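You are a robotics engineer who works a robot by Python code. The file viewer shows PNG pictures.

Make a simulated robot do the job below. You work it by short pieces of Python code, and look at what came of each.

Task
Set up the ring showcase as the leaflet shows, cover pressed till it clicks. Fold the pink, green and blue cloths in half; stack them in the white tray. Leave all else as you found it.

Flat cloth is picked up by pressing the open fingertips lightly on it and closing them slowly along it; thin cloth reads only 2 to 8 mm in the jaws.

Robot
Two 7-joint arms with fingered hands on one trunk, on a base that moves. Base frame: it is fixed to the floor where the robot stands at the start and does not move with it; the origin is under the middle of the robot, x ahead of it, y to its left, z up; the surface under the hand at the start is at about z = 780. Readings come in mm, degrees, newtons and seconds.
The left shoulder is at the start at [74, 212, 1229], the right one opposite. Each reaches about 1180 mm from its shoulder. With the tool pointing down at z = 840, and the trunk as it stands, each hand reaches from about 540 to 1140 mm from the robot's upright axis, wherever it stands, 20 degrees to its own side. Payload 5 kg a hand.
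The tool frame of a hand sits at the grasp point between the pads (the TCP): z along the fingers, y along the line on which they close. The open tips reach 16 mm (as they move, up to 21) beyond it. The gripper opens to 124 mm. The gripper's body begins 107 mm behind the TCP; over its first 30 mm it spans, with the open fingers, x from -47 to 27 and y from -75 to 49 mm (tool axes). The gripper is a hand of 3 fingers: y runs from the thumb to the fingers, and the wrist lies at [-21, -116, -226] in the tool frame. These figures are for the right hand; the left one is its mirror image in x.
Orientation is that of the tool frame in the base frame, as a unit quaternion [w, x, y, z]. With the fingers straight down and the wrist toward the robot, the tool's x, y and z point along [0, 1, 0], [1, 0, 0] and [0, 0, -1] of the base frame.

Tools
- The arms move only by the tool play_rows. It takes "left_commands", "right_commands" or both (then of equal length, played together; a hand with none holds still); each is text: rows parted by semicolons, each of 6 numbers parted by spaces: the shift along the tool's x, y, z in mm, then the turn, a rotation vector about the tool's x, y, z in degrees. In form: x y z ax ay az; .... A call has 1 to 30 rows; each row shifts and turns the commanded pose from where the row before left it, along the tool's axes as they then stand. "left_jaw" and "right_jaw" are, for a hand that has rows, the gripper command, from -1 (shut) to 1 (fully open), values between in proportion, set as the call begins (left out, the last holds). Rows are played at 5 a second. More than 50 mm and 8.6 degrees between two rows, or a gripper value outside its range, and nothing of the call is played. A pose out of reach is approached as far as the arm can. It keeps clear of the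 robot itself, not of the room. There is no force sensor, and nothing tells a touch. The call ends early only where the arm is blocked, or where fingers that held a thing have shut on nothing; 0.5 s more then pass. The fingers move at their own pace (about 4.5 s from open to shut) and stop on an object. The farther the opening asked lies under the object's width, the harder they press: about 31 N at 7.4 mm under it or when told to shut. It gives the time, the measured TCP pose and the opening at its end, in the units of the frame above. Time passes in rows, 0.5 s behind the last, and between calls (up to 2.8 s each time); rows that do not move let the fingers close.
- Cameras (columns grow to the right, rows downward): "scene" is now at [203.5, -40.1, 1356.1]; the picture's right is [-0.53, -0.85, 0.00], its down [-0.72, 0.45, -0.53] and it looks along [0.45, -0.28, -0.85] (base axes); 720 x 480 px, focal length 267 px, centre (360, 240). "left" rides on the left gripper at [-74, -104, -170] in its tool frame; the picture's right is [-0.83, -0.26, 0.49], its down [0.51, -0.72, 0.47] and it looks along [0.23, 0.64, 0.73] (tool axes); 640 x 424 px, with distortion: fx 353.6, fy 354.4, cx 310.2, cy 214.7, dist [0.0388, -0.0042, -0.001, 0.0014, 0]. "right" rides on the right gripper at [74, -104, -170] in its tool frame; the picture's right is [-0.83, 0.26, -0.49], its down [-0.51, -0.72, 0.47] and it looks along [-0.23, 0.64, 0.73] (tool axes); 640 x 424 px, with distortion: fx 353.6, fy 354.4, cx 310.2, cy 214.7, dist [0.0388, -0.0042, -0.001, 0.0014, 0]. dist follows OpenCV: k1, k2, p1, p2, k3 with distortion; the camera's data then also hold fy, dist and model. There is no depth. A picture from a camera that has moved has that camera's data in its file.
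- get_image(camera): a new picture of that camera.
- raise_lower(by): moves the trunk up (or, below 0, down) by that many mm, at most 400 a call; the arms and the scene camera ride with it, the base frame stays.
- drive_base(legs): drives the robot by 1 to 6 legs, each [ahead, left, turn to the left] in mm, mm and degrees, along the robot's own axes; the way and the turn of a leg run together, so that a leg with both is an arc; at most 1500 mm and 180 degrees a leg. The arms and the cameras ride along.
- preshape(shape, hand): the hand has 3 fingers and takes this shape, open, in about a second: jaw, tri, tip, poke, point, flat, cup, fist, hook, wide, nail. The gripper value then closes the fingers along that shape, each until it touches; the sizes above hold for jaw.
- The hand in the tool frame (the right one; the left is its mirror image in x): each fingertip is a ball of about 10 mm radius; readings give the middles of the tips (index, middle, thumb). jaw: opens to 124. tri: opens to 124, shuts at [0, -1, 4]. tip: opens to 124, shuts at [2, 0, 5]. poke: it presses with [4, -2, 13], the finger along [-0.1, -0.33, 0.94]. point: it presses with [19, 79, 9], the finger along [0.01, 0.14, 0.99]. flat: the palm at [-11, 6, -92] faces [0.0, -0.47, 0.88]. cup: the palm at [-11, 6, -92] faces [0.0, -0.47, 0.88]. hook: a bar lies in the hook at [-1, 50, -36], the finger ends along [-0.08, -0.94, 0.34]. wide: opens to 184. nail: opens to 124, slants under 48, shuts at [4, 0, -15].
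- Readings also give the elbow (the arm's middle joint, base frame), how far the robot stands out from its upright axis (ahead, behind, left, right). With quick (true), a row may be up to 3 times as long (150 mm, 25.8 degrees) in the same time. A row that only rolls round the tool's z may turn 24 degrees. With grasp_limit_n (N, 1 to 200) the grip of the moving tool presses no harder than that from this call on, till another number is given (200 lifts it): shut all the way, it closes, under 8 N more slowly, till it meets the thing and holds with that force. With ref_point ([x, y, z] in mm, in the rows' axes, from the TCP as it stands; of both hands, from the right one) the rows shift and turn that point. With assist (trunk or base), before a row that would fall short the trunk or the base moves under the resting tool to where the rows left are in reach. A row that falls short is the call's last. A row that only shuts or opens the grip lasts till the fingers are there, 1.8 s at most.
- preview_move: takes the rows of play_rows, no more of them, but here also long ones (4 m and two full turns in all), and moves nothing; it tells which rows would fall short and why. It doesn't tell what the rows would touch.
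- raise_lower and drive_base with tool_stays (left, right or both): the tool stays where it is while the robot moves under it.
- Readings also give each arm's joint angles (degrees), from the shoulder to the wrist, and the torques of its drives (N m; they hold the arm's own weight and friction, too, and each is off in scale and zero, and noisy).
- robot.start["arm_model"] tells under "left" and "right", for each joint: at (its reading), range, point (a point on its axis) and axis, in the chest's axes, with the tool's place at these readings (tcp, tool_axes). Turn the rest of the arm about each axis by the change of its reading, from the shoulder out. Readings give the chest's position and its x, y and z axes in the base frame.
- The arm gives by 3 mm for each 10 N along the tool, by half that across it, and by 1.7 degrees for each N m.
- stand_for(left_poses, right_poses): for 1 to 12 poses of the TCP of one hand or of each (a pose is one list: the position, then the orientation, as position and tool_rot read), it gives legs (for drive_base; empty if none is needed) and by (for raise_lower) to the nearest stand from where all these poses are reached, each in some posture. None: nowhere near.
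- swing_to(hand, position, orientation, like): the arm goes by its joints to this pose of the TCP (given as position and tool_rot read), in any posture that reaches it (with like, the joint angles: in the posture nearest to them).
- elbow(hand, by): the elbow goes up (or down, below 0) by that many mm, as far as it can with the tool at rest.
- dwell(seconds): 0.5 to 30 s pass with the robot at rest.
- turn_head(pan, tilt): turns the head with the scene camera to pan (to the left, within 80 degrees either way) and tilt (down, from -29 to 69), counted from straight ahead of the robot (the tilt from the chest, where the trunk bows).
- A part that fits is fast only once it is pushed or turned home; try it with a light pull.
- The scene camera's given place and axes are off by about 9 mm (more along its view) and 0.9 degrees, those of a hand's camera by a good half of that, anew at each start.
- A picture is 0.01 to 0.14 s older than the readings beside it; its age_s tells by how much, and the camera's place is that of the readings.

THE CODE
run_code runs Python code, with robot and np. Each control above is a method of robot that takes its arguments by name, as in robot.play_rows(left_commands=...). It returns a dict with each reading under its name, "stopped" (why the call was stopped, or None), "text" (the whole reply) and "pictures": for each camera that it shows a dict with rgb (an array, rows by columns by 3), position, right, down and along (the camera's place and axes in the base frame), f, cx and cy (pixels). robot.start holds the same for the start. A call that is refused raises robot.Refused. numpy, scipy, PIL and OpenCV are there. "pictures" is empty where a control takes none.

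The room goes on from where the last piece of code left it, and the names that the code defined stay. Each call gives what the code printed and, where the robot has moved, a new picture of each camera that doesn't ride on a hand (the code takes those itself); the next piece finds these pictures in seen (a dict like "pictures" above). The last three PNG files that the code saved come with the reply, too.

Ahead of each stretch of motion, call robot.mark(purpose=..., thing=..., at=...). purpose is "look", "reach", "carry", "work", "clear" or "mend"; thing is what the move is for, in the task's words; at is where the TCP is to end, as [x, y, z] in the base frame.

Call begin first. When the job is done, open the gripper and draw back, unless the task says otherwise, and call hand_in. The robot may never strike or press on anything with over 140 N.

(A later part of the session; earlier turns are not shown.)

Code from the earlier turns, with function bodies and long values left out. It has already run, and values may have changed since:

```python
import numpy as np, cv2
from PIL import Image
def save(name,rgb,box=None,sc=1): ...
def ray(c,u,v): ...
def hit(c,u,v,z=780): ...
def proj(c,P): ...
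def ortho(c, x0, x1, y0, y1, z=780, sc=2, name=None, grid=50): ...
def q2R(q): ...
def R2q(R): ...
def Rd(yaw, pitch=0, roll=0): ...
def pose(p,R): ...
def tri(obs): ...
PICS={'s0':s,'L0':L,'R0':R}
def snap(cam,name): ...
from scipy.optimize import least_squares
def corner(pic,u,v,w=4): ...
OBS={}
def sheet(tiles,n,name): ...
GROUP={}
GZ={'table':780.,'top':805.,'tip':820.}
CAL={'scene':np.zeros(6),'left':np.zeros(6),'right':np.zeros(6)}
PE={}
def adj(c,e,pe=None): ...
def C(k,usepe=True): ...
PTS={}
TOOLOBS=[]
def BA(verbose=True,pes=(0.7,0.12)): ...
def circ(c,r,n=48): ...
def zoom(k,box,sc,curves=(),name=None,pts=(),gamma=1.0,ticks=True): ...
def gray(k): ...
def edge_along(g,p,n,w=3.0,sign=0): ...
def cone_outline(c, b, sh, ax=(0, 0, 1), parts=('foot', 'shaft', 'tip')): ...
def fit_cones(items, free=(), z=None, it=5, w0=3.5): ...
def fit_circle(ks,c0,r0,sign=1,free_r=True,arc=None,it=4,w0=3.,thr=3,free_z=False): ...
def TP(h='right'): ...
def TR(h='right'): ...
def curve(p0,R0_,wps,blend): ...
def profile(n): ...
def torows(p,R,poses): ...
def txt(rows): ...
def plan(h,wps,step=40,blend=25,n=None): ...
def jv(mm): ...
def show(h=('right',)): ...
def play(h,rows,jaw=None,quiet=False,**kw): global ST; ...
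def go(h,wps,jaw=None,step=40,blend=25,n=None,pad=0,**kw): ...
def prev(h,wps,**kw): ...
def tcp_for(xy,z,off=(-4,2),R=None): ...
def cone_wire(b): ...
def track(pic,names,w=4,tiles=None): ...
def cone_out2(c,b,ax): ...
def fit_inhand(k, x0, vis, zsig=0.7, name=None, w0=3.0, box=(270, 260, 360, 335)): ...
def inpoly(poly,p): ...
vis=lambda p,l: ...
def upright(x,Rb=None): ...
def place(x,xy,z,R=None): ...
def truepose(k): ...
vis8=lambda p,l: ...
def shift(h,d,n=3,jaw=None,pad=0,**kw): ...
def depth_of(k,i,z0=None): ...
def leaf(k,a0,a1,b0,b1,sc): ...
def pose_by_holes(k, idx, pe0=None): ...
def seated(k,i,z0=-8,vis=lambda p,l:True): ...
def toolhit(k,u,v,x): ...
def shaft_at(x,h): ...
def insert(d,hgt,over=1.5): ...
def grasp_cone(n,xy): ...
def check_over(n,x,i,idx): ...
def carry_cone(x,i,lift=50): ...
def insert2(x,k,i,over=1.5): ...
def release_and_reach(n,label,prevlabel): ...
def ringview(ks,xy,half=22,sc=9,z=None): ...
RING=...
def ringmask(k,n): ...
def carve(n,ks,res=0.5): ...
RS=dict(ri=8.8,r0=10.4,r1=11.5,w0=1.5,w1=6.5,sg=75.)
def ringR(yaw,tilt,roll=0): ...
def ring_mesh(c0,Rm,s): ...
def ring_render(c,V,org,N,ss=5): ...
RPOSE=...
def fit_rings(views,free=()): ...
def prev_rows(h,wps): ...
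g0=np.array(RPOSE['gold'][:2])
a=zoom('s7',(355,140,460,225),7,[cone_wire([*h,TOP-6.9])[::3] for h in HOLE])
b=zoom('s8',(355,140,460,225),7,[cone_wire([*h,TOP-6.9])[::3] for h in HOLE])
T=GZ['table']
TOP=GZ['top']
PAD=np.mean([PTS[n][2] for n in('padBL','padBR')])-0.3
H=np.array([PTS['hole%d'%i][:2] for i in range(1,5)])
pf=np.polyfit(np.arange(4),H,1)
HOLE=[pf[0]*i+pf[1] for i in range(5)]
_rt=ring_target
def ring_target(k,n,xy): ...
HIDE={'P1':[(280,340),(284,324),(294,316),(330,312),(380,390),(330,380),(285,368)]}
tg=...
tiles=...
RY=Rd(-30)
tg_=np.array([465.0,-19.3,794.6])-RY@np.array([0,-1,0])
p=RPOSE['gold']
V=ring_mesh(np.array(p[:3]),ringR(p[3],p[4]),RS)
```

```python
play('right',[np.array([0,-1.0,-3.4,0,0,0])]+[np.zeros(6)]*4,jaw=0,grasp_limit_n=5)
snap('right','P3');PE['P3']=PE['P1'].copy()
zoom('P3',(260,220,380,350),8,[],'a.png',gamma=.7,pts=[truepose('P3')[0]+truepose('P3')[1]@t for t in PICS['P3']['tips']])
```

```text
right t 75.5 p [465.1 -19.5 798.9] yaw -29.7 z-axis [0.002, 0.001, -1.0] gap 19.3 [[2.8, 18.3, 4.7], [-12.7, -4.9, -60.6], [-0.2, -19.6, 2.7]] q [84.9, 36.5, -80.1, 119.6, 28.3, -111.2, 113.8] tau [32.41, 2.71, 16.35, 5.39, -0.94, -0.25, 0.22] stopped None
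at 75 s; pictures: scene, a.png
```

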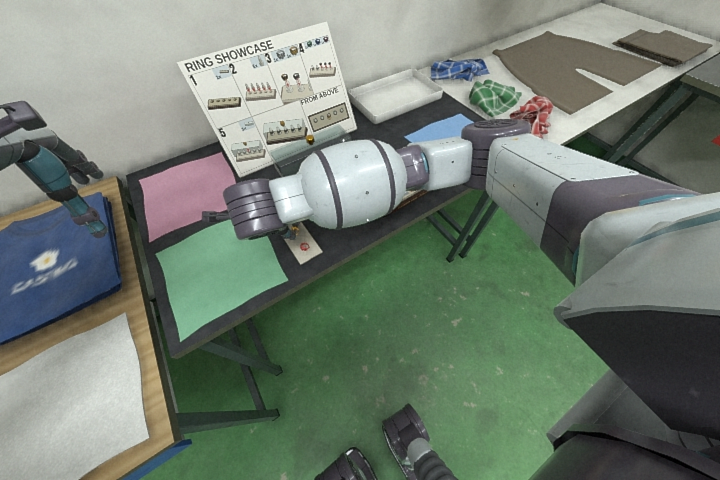

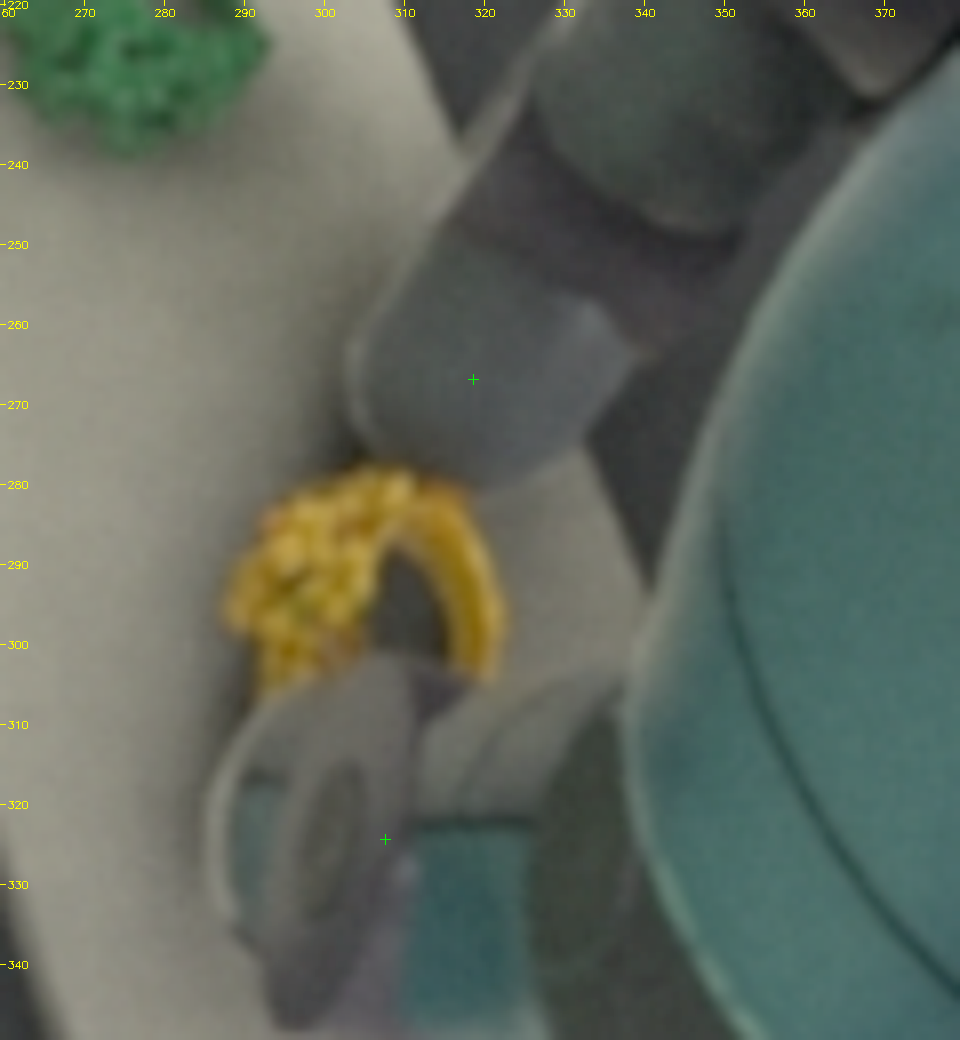

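```python
robot.mark(purpose='carry',thing='gold ring to the GOLD cone',at=[*HOLE[0],TOP+35])
play('right',[np.array([0,0,-d,0,0,0]) for d in(4,8,10,10)])
snap('right','P4')
track('P2',['padBL','padBR','greenBR','pinkFR'])
for n in('hole2','hole3','hole4'):
    i=int(n[-1])-1
    PE['R15']=PE['R14'].copy()
    a=fit_circle(['R15'],PTS[n],12.45,w0=4,sign=1)[0];a=fit_circle(['R15'],[a[0],a[1],a[3]],12.45,w0=1.5,sign=1);print(a);a=a[0];OBS[n]['R15']=tuple(proj(C('R15'),[a[0],a[1],a[3]])[0])
track('R15',['redTL','redTR','redBL','bluTL','bluTR','faBR','leafBR'])
TOUCH=[('P2',14.5,'table',2.3,1.0),('R15',13.3,'top',43.1,1.0)]
import inspect
def BA(verbose=True,pes=(1.5,0.3)):
    names=[n for n in OBS if len(OBS[n])>=2 or n in GROUP];pics=sorted({k for n in names for k in OBS[n]});gz=list(GZ)
    cams=['scene','left','right']
    for n in names:
        if n not in PTS:
            PTS[n]=tri([(C(k),*p) for k,p in OBS[n].items()])[0] if len(OBS[n])>1 else hit(C(list(OBS[n])[0]),*list(OBS[n].values())[0],GZ[GROUP[n][0]])
    x0=np.concatenate([CAL[c] for c in cams]+[PE.get(k,np.zeros(6)) for k in pics]+[PTS[n] for n in names]+[[GZ[g] for g in gz]]+[np.zeros(3)])
    byp={k:[(i,OBS[n][k]) for i,n in enumerate(names) if k in OBS[n]] for k in pics}
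    def un(x):
        cal=dict(zip(cams,x[:18].reshape(3,6)));pe=dict(zip(pics,x[18:18+6*len(pics)].reshape(-1,6)))
        o=18+6*len(pics);P=x[o:o+3*len(names)].reshape(-1,3);g=dict(zip(gz,x[o+3*len(names):-3]));return cal,pe,P,g,x[-3:]
    def f(x,det=False):
        cal,pe,P,g,lo=un(x);r=[];D={}
        for k in pics:
            cam=PICS[k]['cam'];e=pe[k].copy()
            if cam=='left': e[:3]+=lo
            c=adj(PICS[k],cal[cam],e);idx=[i for i,_ in byp[k]];uv=np.array([p for _,p in byp[k]])
            d=proj(c,P[idx])-uv;D[k]={names[i]:np.round(dd,1) for i,dd in zip(idx,d)};r.append(d.ravel()/0.4)
            if cam=='scene': r.append(pe[k]/np.array([3,3,3,.15,.15,.15]))
            else: r.append(pe[k]/np.array([pes[0]]*3+[pes[1]]*3))
        for k,pt,uv,sg in TOOLOBS:
            c=adj(PICS[k],cal[PICS[k]['cam']]);d=proj(c,c['tp']+c['tR']@np.array(pt))[0]-uv;r.append(d/sg);D.setdefault('tool',[]).append(np.round(d,1))
        for k,dz,gn,hh,sg in TOUCH:
            d=PICS[k]['tp'][2]+pe[k][2]+(lo[2] if PICS[k]['cam']=='left' else 0)-dz-g[gn]-hh;r.append([d/sg]);D.setdefault('tool',[]).append(round(d,1))
        r.append(cal['scene']/np.array([6,6,9,.7,.7,.7]));r.append(cal['left']/np.array([3,3,5,.4,.4,.4]));r.append(cal['right']/np.array([3,3,5,.4,.4,.4]));r.append(lo/3)
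        r.append([(P[i,2]-g[GROUP[n][0]]-GROUP[n][1])/GROUP[n][2] for i,n in enumerate(names) if n in GROUP])
        r.append([(g['table']-780)/10])
        return D if det else np.concatenate(r)
    so=least_squares(f,x0,loss='soft_l1',f_scale=2.0,max_nfev=15)
    cal,pe,P,g,lo=un(so.x);CAL.update(cal);PE.update(pe);PTS.update(dict(zip(names,P)));GZ.update(g);globals()['LO']=lo
    print('cost',so.cost,{k:np.round(v,2).tolist() for k,v in cal.items()},{k:round(float(v),1) for k,v in g.items()},'lo',lo)
    if verbose:
        D=f(so.x,True)
        for k in D:
            if k=='tool': print(k,D[k]);continue
            print(k,np.round(pe[k],2).tolist(),{n:d.tolist() for n,d in D[k].items() if np.abs(d).max()>0.8})
BA()
def upd():
    global T,TOP,PAD,HOLE
    T=GZ['table'];TOP=GZ['top'];PAD=np.mean([PTS[n][2] for n in('padBL','padBR','padFL','padFR')])
    H=np.array([PTS['hole%d'%i][:2] for i in range(1,5)]);pf=np.polyfit(np.arange(4),H,1);HOLE=[pf[0]*i+pf[1] for i in range(5)];print(T,TOP,PAD,HOLE)
upd()
zoom('P4',(260,220,380,350),8,[],'a.png',gamma=.7)
```

```text
right t 76.8 p [464.4 -19.6 830.7] yaw -29.7 z-axis [0.001, 0.003, -1.0] gap 0.0 [[3.2, 8.8, 6.4], [-11.7, -4.6, -57.1], [0.2, -11.6, 4.0]] q [86.9, 36.6, -78.4, 121.5, 31.0, -113.8, 113.3] tau [34.48, 2.11, 17.47, 4.88, -1.35, -0.49, 0.32] stopped stopped in row 4 (right hand): the held thing left the tool; the commanded pose is now the measured one
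time: 76.8
left_position: [481.6, 271.6, 1021.5]
left_tool_rot: [0.001, 0.634, 0.773, 0.0]
left_finger_gap: 123.8
left_shape: jaw
left_fingertips: [[-8.7, 70.4, 3.6], [16.2, 71.7, 4.5], [0.4, -71.9, 1.4]]
left_joint angles: [81.8, 45.4, -42.4, 121.6, 44.9, -97.9, 51.5]
left_joint torques: [30.81, 8.13, 19.92, -0.61, -0.99, 1.27, 0.71]
left_elbow: [90.0, 550.9, 1040.0]
right_position: [464.4, -19.6, 830.7]
right_tool_rot: [-0.001, 0.865, 0.502, 0.001]
right_finger_gap: 0.0
right_shape: tip
right_fingertips: [[3.2, 8.8, 6.4], [-11.7, -4.6, -57.1], [0.2, -11.6, 4.0]]
right_joint angles: [86.9, 36.6, -78.4, 121.5, 31.0, -113.8, 113.3]
right_joint torques: [34.48, 2.11, 17.47, 4.88, -1.35, -0.49, 0.32]
right_elbow: [339.9, -423.1, 1024.9]
right joints allow a turn about the tool's z of: [50.0, -290.0]
trunk travel left (down, up): [-423.0, 141.0]
robot x, y, heading: [-167.9, -51.4, 11.6]
stands out: [800.0, 260.0, 630.0, 550.0]
chest position: [-114.4, -37.5, 1237.6]
chest axes: [[0.8646, 0.1772, -0.4702], [-0.2008, 0.9796, 0.0], [0.4606, 0.0945, 0.8825]]
head pan, tilt: [-32.0, 58.0]
stopped in row 4 (right hand): the held thing left the tool; the commanded pose is now the measured one
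([495.5, -317.75, 12.51, 802.33], 0.1, 50)
([505.43, -359.85, 12.49, 802.33], 0.09, 50)
([515.37, -401.96, 12.48, 802.33], 0.1, 50)
cost 32.669464286414666 {'scene': [-2.44, -3.3, -2.57, -0.15, -0.15, 1.1], 'left': [0.77, -0.16, -2.65, 0.01, 0.3, 0.26], 'right': [1.36, -3.35, -0.0, -0.01, -0.65, -0.03]} {'table': 778.9, 'top': 804.8, 'tip': 831.5} lo [-0.7 -0.7  0.4]
GA [0.14, -0.35, -0.11, -0.09, -0.02, 0.03] {}
GC [-0.15, 0.27, -0.02, 0.0, 0.01, 0.04] {}
GE [-0.28, 0.76, -0.22, 0.05, 0.06, 0.14] {}
HA [-0.2, -0.56, 0.25, -0.05, -0.01, 0.02] {}
HC [0.23, 0.5, -0.11, -0.01, 0.0, -0.0] {}
HE [0.49, 0.59, 0.43, 0.04, 0.14, 0.02] {}
L0 [-0.42, -0.26, 0.05, -0.01, 0.03, -0.1] {}
L1 [0.23, 0.08, 0.05, -0.01, 0.06, -0.08] {}
P1 [-0.66, -1.31, -1.45, 0.22, 0.36, -0.16] {}
P2 [-0.5, -1.07, -2.03, 0.0, 0.16, -0.1] {}
R0 [-0.26, 0.37, -0.63, -0.02, 0.07, 0.03] {}
R1 [-0.37, 0.06, 0.63, 0.11, -0.0, 0.03] {}
R15 [-0.73, -0.44, -0.35, 0.08, -0.05, -0.09] {}
R18 [0.14, -0.23, 0.08, -0.04, -0.02, 0.02] {}
R19 [0.05, -0.26, 0.54, 0.07, -0.02, 0.02] {}
R2 [0.41, -0.22, 1.25, -0.07, -0.07, 0.18] {}
R3 [0.34, 0.42, 0.49, 0.0, -0.05, 0.08] {}
R5 [0.9, 0.71, -0.1, 0.12, -0.03, -0.05] {}
R6 [0.53, 0.46, 0.77, 0.08, -0.04, -0.0] {}
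R7 [0.72, 0.58, 0.83, 0.05, -0.05, 0.02] {}
R8 [-0.73, -0.32, -0.82, 0.01, -0.12, -0.1] {}
s0 [-0.15, -0.78, 0.21, 0.03, 0.01, 0.01] {}
s1 [0.18, 0.15, 0.15, 0.01, -0.01, -0.01] {}
s2 [0.24, 0.49, 0.22, -0.01, -0.01, -0.01] {}
s4 [0.28, 0.53, 0.09, 0.0, -0.0, -0.02] {}
tool [array([ 0.2, -0.6]), array([-0.6,  0.9]), np.float64(0.5), np.float64(0.3)]
778.881489144266 804.7845618551339 781.0356018256737 [array([ 484.3, -275. ]), array([ 494.1, -317. ]), array([ 504. , -359.1]), array([ 513.8, -401.2]), array([ 523.6, -443.3])]
at 77 s; pictures: scene, a.png
```

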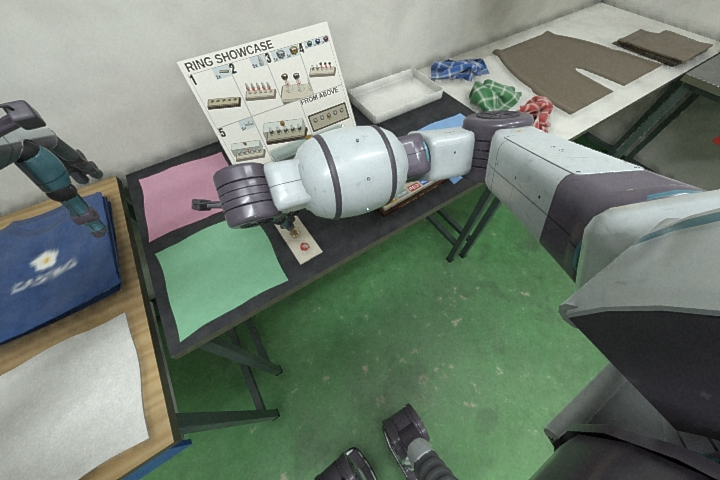

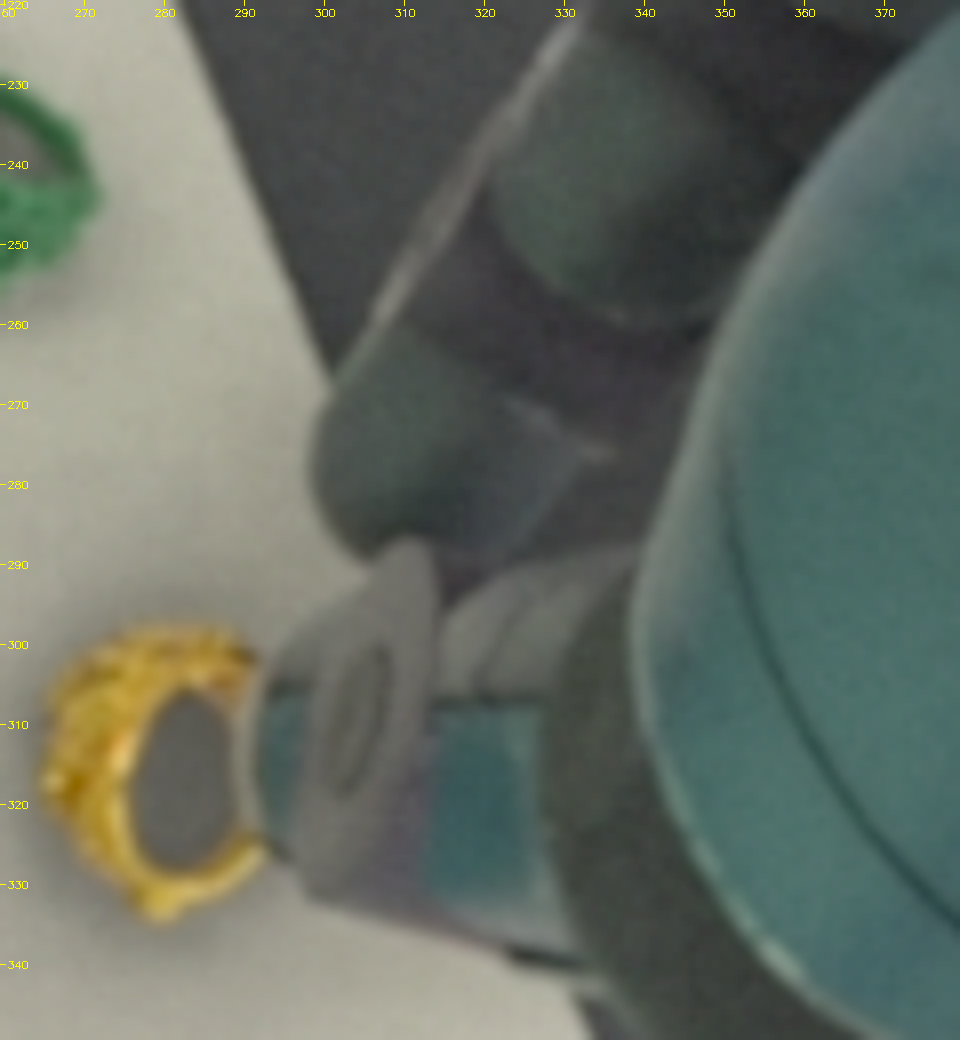

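```python
robot.mark(purpose='mend',thing='gold ring',at=[465,-19,790])
ST=robot.preshape(shape='nail',hand='right');show()
snap('right','P5');PE['P5']=PE['P1'].copy();PE['P4']=PE['P1'].copy()
RING['gold']=hit(C('P5'),281,316,PAD+6)[:2];print(RING['gold'])
old=list(RPOSE['gold']);best=None
for y0 in(0,30,-30):
    RPOSE['gold']=[*RING['gold'],PAD+6,y0+20,18];tg=fit_rings({'gold':['P5']})
p=RPOSE['gold'];V=ring_mesh(np.array(p[:3]),ringR(p[3],p[4]),RS)
a=zoom('P5',(245,280,320,350),10,[V[::2,[0,5]].reshape(-1,3)],gamma=.8);b=ortho(C('P5'),p[0]-25,p[0]+25,p[1]-25,p[1]+25,PAD+4,14,grid=0)[:700,:700]
Image.fromarray(np.hstack([a,b])).save('a.png')
save('r.png',PICS['P5']['rgb'],None,2)
```

```text
right t 77.7 p [464.4 -19.6 830.7] yaw -29.7 z-axis [0.001, 0.003, -1.0] gap 110.6 [[-0.3, 68.9, 4.0], [-11.7, -4.6, -57.1], [0.9, -69.3, 2.7]] q [86.9, 36.6, -78.5, 121.5, 31.0, -113.8, 113.3] tau [34.3, 2.64, 17.73, 5.09, -1.4, -0.44, 0.33] stopped None
[461.  -15.9]
gold [461.2 -17.6   4.9  30.8  18.3]
{'ri': 9.08, 'r0': 10.65, 'r1': 11.61, 'w0': 2.06, 'w1': 7.52, 'sg': 74.35} 11.015322847766448
gold [461.2 -17.7   4.8  31.3  17.8]
{'ri': 9.08, 'r0': 10.65, 'r1': 11.61, 'w0': 2.06, 'w1': 7.52, 'sg': 74.35} 10.999482501009737
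gold [461.2 -17.6   4.9  31.1  18. ]
{'ri': 9.08, 'r0': 10.65, 'r1': 11.61, 'w0': 2.06, 'w1': 7.52, 'sg': 74.35} 10.979769427649883
at 78 s; pictures: scene, a.png, r.png
```

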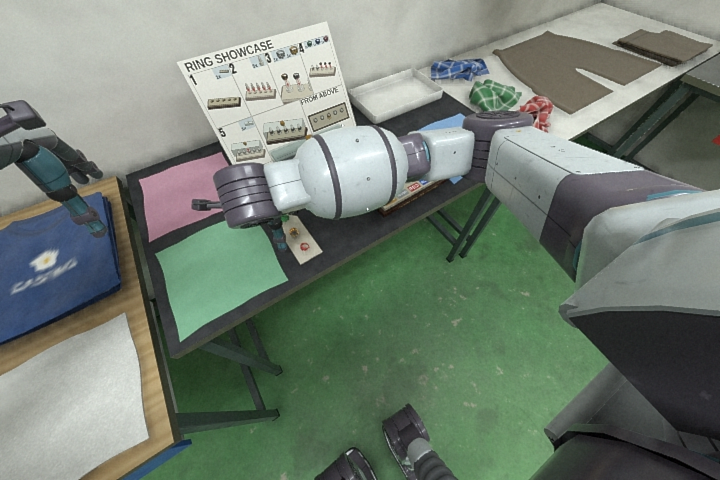

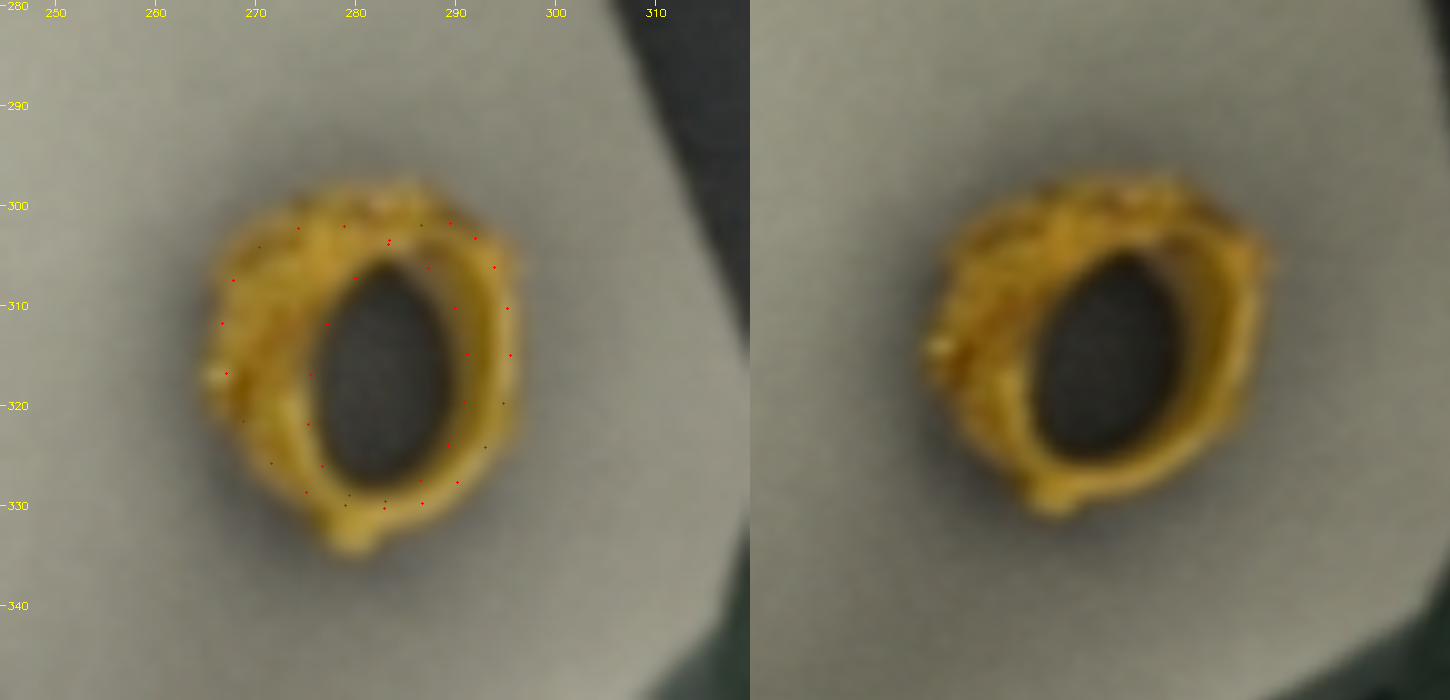

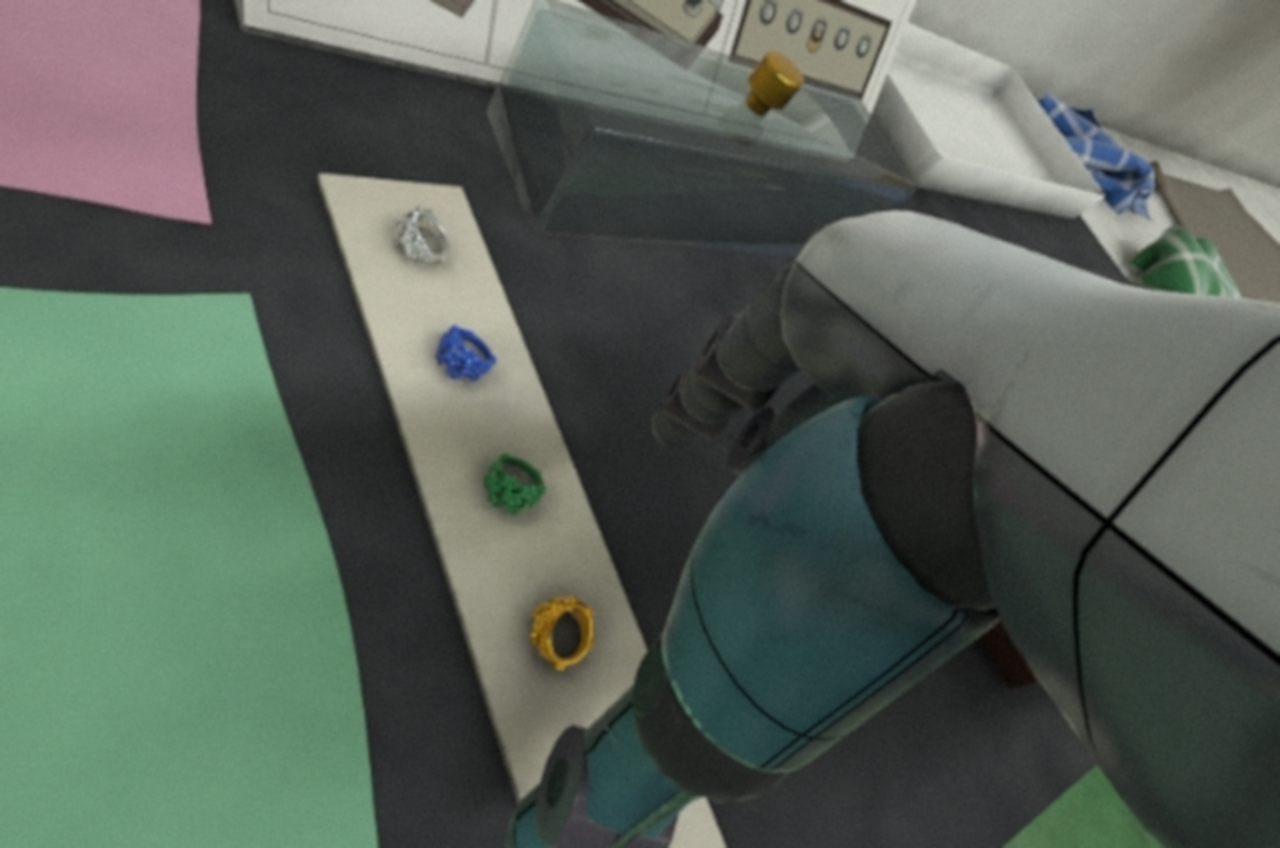

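```python
pe=PE['P1'][:3]
gxy=np.array(RPOSE['gold'][:2])-pe[:2]
RY=Rd(-47)
print(prev_rows('right',[([*gxy,820],RY),([*gxy,780],RY)]))
go('right',[(np.r_[gxy,822]-RY@[3,0,0],RY)],jaw=34,n=6,pad=8)
snap('right','P6');PE['P6']=PE['P1'].copy()
save('r.png',PICS['P6']['rgb'],None,2)
p=RPOSE['gold'];V=ring_mesh(np.array(p[:3]),ringR(p[3],p[4]),RS)
zoom('P6',(250,190,400,380),6,[V[::2,[0,5]].reshape(-1,3)],'a.png',gamma=.6,pts=[truepose('P6')[0]+truepose('P6')[1]@t for t in PICS['P6']['tips']])
```

```text
every row is in reach
right fingertips at the last pose, as now bent (base frame): [[510.0, -69.0, 777.0], [450.0, -21.0, 837.0], [413.0, 36.0, 778.0]]
right t 80.7 p [459.5 -18.5 822.3] yaw -46.9 z-axis [0.0, 0.0, -1.0] gap 34.7 [[3.7, 27.1, -15.1], [-11.7, -4.6, -57.1], [3.2, -28.0, -16.6]] q [99.9, 33.2, -93.0, 117.1, 47.3, -114.9, 139.3] tau [36.81, 0.81, 18.53, 3.72, -1.08, -0.95, 0.3] stopped None
at 81 s; pictures: scene, r.png, a.png
```

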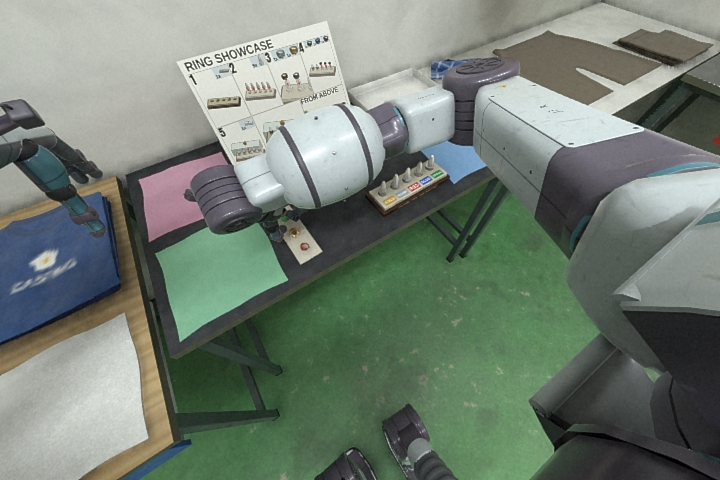

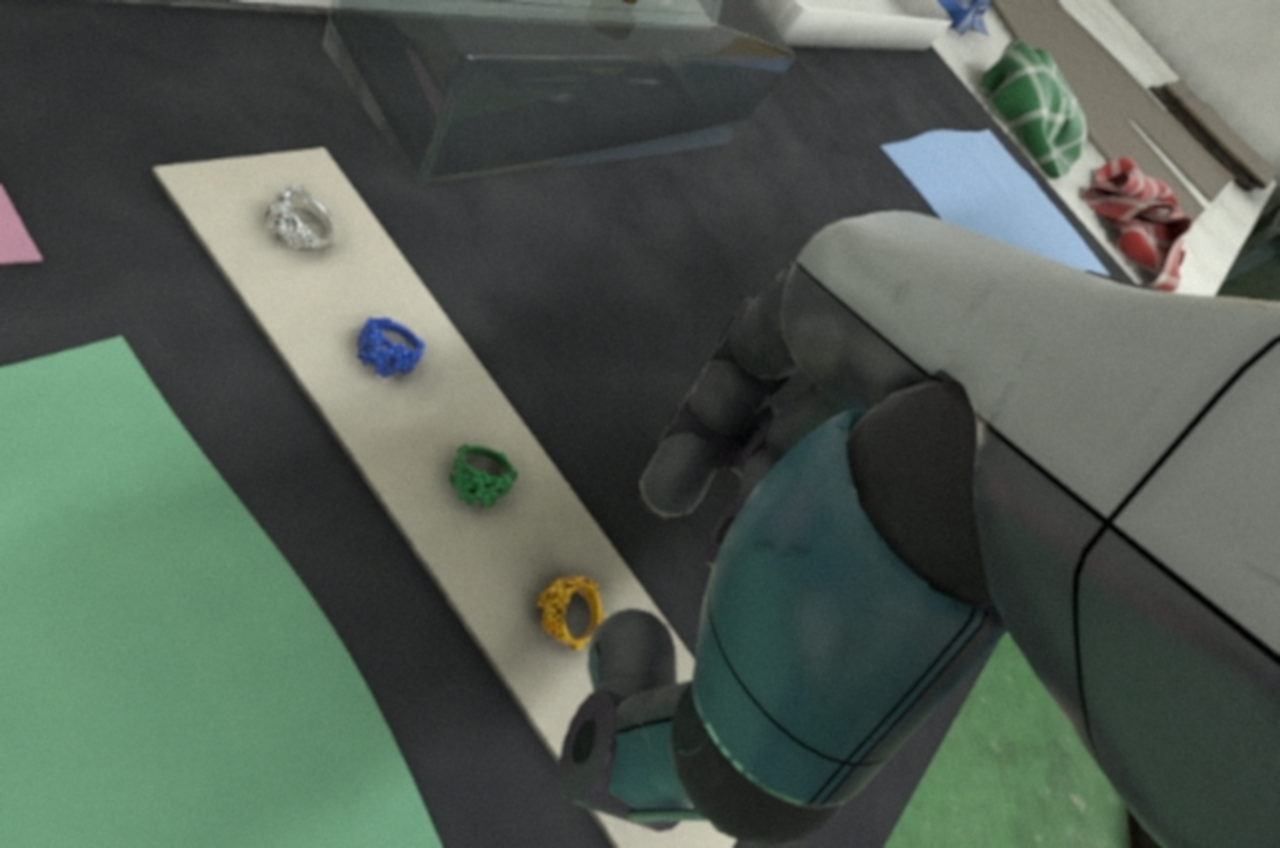

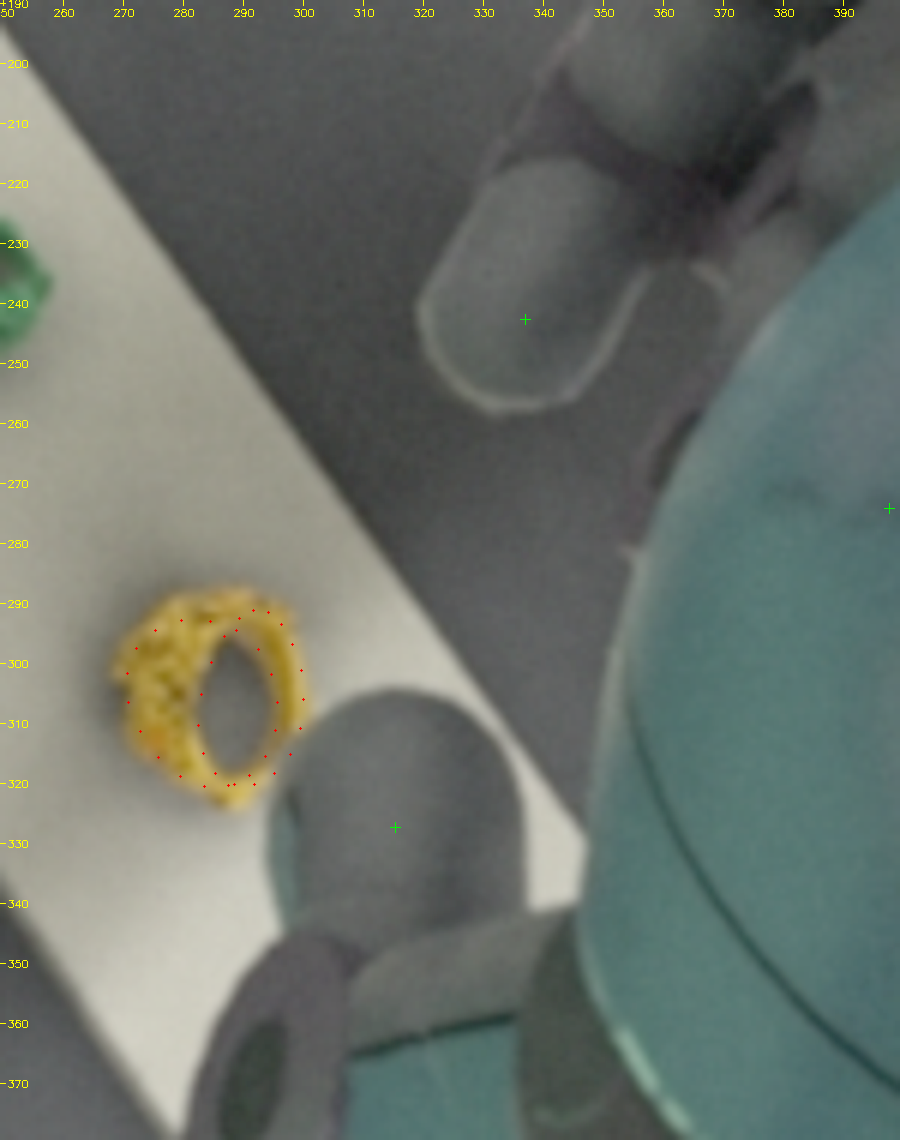

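```python
tg=fit_rings({'gold':['P5']})
gxy=np.array(RPOSE['gold'][:2])-pe[:2]
NP=np.array([3.5,-0.5,0])
tg_=np.r_[gxy,778.5]-RY@NP
go('right',[(tg_,RY)],step=12);print(tg_)
snap('right','P7');PE['P7']=PE['P2'].copy()
zoom('P7',(280,190,400,360),6,[V[::2,[0,5]].reshape(-1,3)],'a.png',gamma=.6,pts=[truepose('P7')[0]+truepose('P7')[1]@t for t in PICS['P7']['tips']])
```

```text
gold [461.2 -17.6   4.9  31.1  18. ]
{'ri': 9.08, 'r0': 10.65, 'r1': 11.61, 'w0': 2.06, 'w1': 7.52, 'sg': 74.35} 10.979769427649883
right t 82.2 p [460.  -19.6 778.6] yaw -46.9 z-axis [0.0, 0.0, -1.0] gap 34.7 [[3.7, 27.1, -15.1], [-11.7, -4.6, -57.1], [3.2, -28.0, -16.6]] q [103.3, 32.0, -102.3, 114.7, 48.3, -107.9, 143.7] tau [36.55, -0.38, 18.35, 3.38, -1.12, -1.07, 0.37] stopped None
[459.6 -19.1 778.5]
at 82 s; pictures: scene, a.png
```

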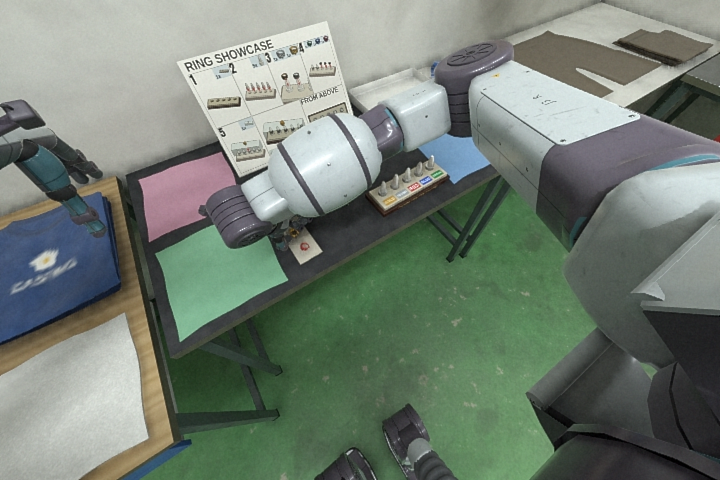

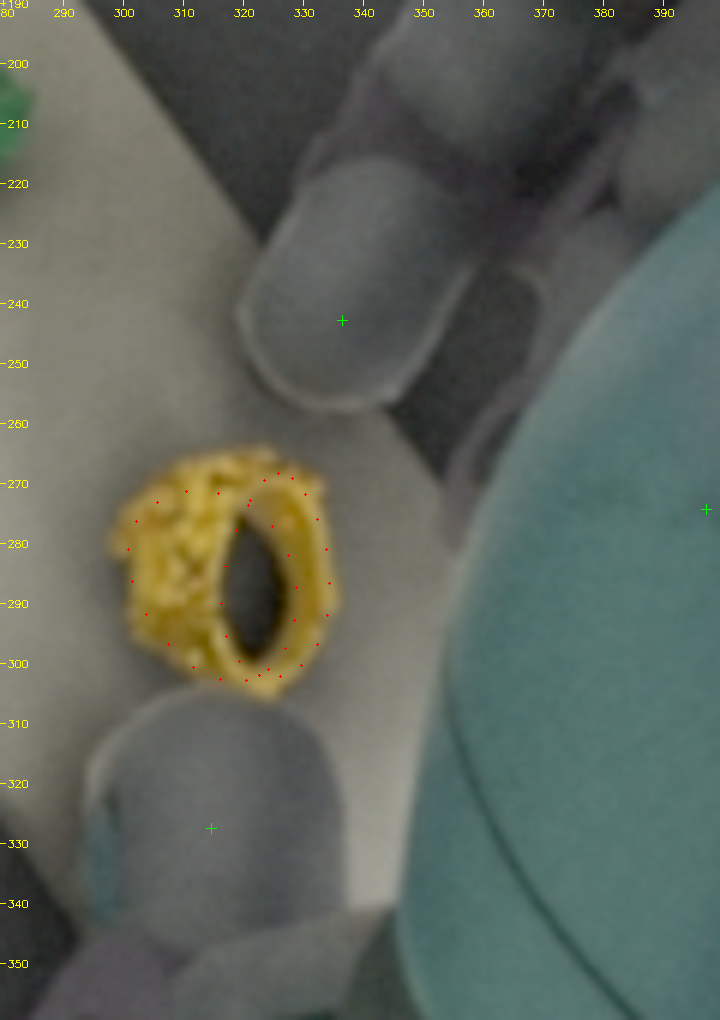

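```python
play('right',[np.array([0,-0.6,3.0,0,0,0])])
snap('right','P8');PE['P8']=PE['P2'].copy()
zoom('P8',(280,190,400,360),6,[V[::2,[0,5]].reshape(-1,3)],'a.png',gamma=.6,pts=[truepose('P8')[0]+truepose('P8')[1]@t for t in PICS['P8']['tips']])
```

```text
right t 82.6 p [460.1 -19.1 777.1] yaw -46.9 z-axis [0.003, -0.001, -1.0] gap 35.0 [[3.7, 27.1, -15.1], [-11.7, -4.6, -57.1], [3.2, -28.0, -16.6]] q [103.1, 31.9, -102.3, 114.5, 48.1, -107.9, 143.7] tau [35.44, -0.35, 16.41, 3.21, -0.88, -0.55, 0.33] stopped None
at 83 s; pictures: scene, a.png
```

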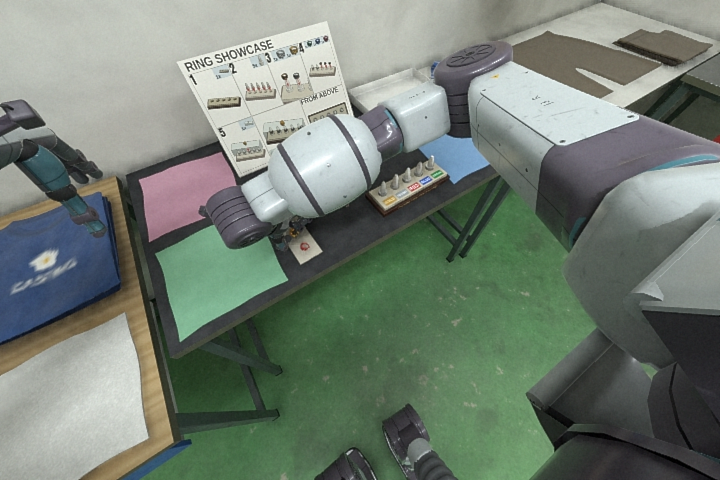

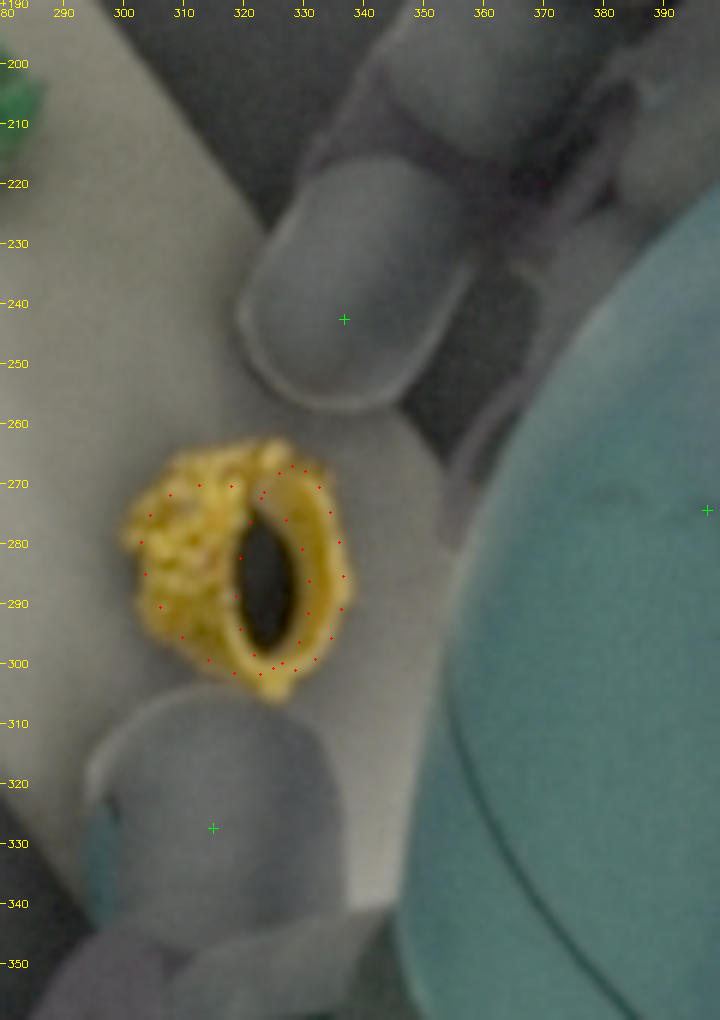

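```python
play('right',[np.zeros(6)],jaw=0,grasp_limit_n=5)
snap('right','P9');PE['P9']=PE['P2'].copy()
zoom('P9',(280,210,380,350),8,[],'a.png',gamma=.6,pts=[truepose('P9')[0]+truepose('P9')[1]@t for t in PICS['P9']['tips']])
```

```text
right t 84.7 p [460.1 -19.2 776.6] yaw -46.9 z-axis [0.003, -0.001, -1.0] gap 19.9 [[4.9, 19.6, -15.3], [-11.7, -5.7, -64.1], [2.7, -16.8, -16.7]] q [103.1, 31.9, -102.3, 114.5, 48.1, -107.8, 143.7] tau [35.76, -0.66, 17.21, 3.65, -0.8, -0.72, 0.27] stopped None
at 85 s; pictures: scene, a.png
```

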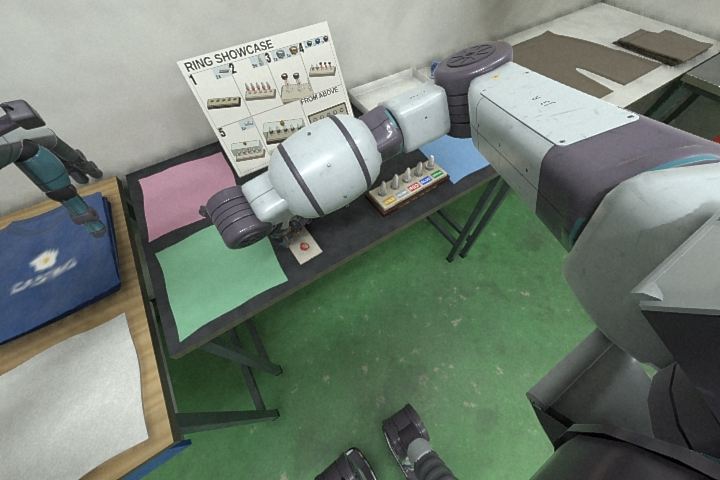

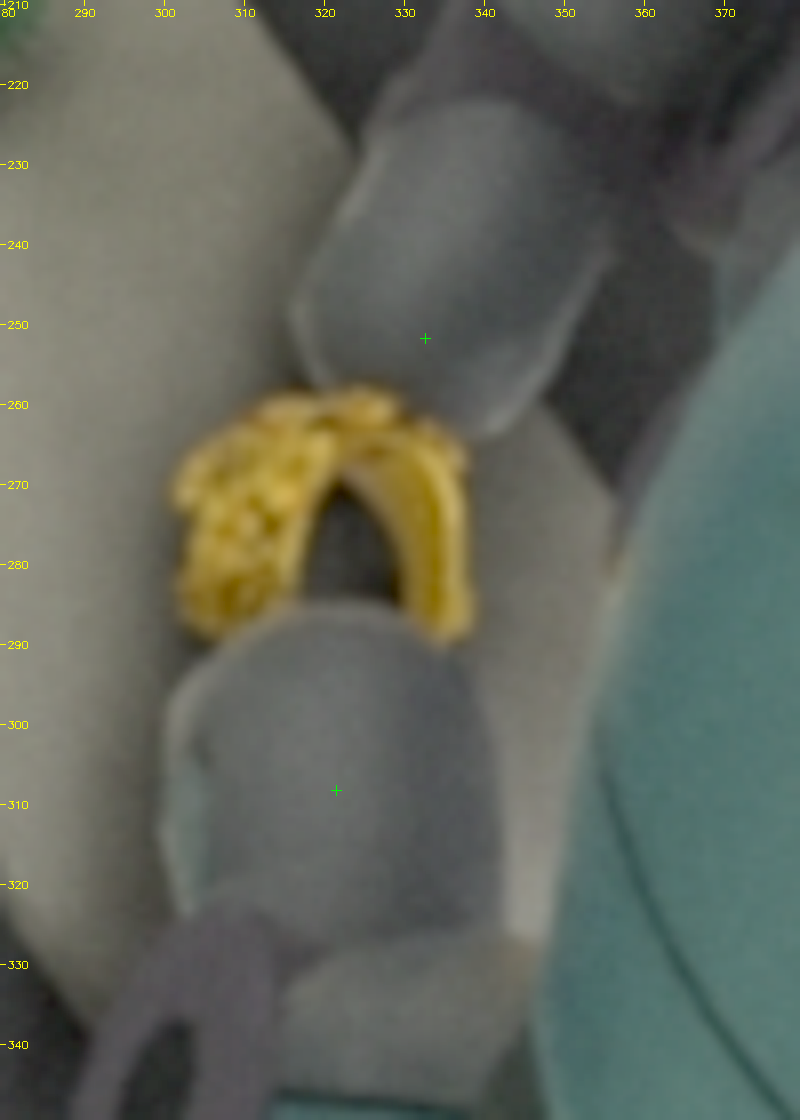

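```python
play('right',[np.array([0,0,-d,0,0,0]) for d in(3,5,8,8)])
snap('right','P10');PE['P10']=PE['P2'].copy()
zoom('P10',(270,210,380,350),8,[],'a.png',gamma=.6,pts=[truepose('P10')[0]+truepose('P10')[1]@t for t in PICS['P10']['tips']])
```

```text
right t 86.0 p [459.5 -19.1 799.9] yaw -46.9 z-axis [0.002, 0.001, -1.0] gap 16.5 [[4.8, 18.1, -14.8], [-12.0, -4.9, -68.8], [3.3, -18.3, -15.5]] q [104.1, 32.4, -100.7, 116.0, 49.5, -109.6, 143.2] tau [36.78, -0.12, 18.4, 2.99, -0.98, -1.09, 0.27] stopped None
at 86 s; pictures: scene, a.png
```

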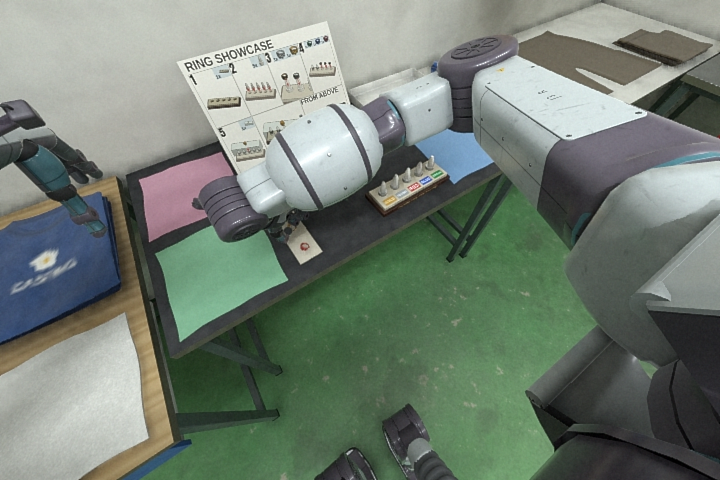

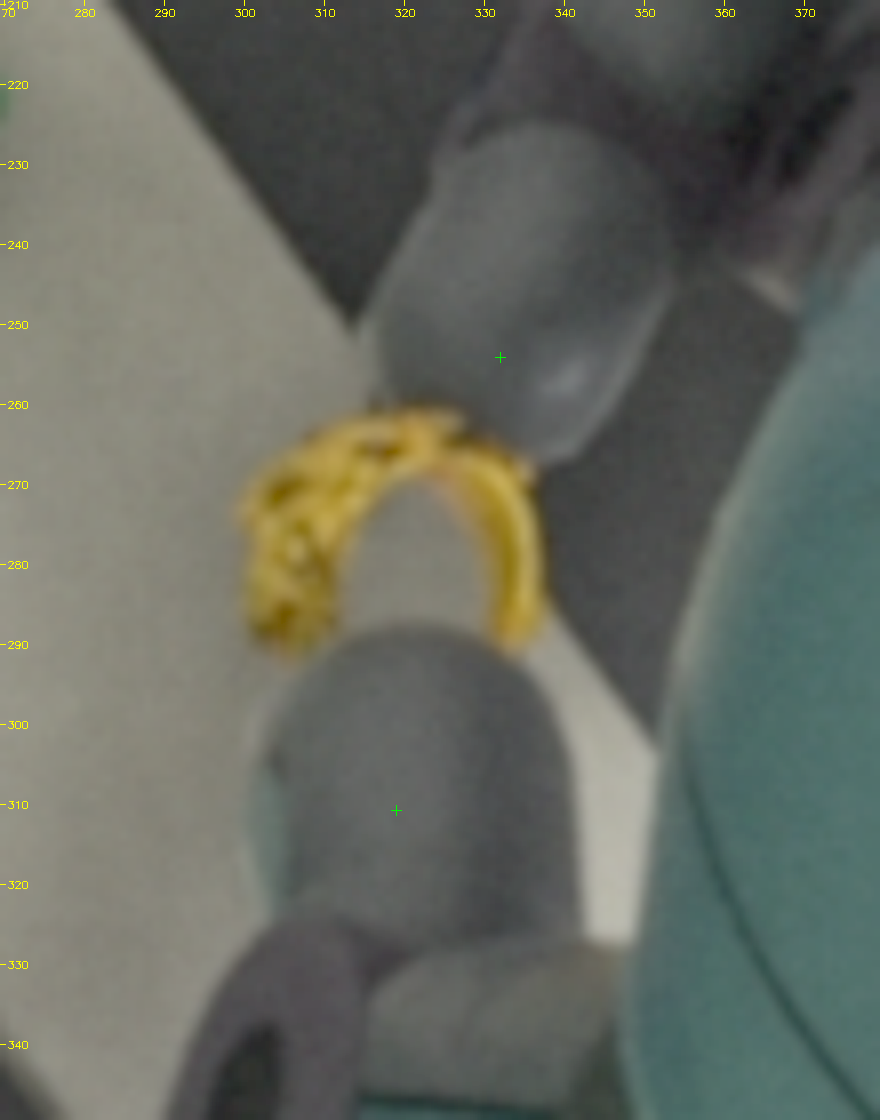

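```python
FLIP=np.diag([1.,-1,-1])   # ring frame (z up) to tool frame: flower along +x
def inhand_R(p): return FLIP@ringR(p[3],p[4],p[5])
def thumbhide(k,r=11.2):
    c=C(k,False);t=PICS[k]['tips'][2];pts=[]
    for q in (t,t+[-3,-22,-6],t+[-3,-30,-30]):
        P=c['tp']+c['tR']@q;u,v=proj(c,P)[0];rr=(r+1)*354/((P-c['position'])@c['along'])
        pts+=[(u+rr*np.cos(a),v+rr*np.sin(a)) for a in np.linspace(0,6.28,24)]
    return cv2.convexHull(np.array(pts,np.float32))[:,0]
def fit_ring_inhand(k,n,p0=None,name='b.png',maskf=None):
    c=C(k,False);tp=PICS[k]['tips'];mid=(tp[0]+tp[2])/2
    p0=np.array([mid[0]+1,mid[1],mid[2]+5.5,0,5,0] if p0 is None else p0,float)
    u,v=proj(c,c['tp']+c['tR']@p0[:3])[0];o=np.array([int(u)-32,int(v)-32])
    m=(ringmask(k,n) if maskf is None else maskf)[o[1]:o[1]+64,o[0]:o[0]+64].copy();hi=np.percentile(m[m>0.35],35);m=np.clip((np.clip(m/hi,0,1)-.15)/.85,0,1)
    hm=np.zeros((64,64),np.uint8);cv2.fillConvexPoly(hm,(thumbhide(k)-o).astype(np.int32),1);m[hm>0]=np.nan
    Y,X=np.mgrid[:64,:64];m[np.hypot(X-32,Y-32)>31]=np.nan
    sc=np.array([1,1,1,8,5,5.])
    def rend(p): return ring_render(c,ring_mesh(c['tp']+c['tR']@p[:3],c['tR']@inhand_R(p),RS),o,64)
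    def f(y):
        p=p0+(y-1)*sc
        return np.r_[np.nan_to_num(rend(p)-m).ravel(),(p[1]-mid[1])/.5,(p[2]-mid[2]-5.5)/1.0,p[5]/5]
    so=least_squares(f,np.ones(6),diff_step=0.15,max_nfev=30);p=p0+(so.x-1)*sc
    print('ring in hand',np.round(p,1),'cost',round(so.cost,1))
    r_=rend(p);t=cv2.resize((np.dstack([r_,np.nan_to_num(m,nan=.3),np.nan_to_num(m,nan=.3)])*255).astype(np.uint8),(512,512),interpolation=cv2.INTER_CUBIC)
    im=cv2.resize(np.asarray(PICS[k]['rgb'])[o[1]:o[1]+64,o[0]:o[0]+64].astype(np.uint8),(512,512),interpolation=cv2.INTER_CUBIC)
    if name: Image.fromarray(np.hstack([im,t])).save(name)
    return p
pr=fit_ring_inhand('P10','gold',[4,0,-9.5,-15,5,0])
```

```text
ring in hand [  4.8   0.2 -10.2 -32.9  17.5  -6.7] cost 11.5
at 86 s; pictures: b.png
```

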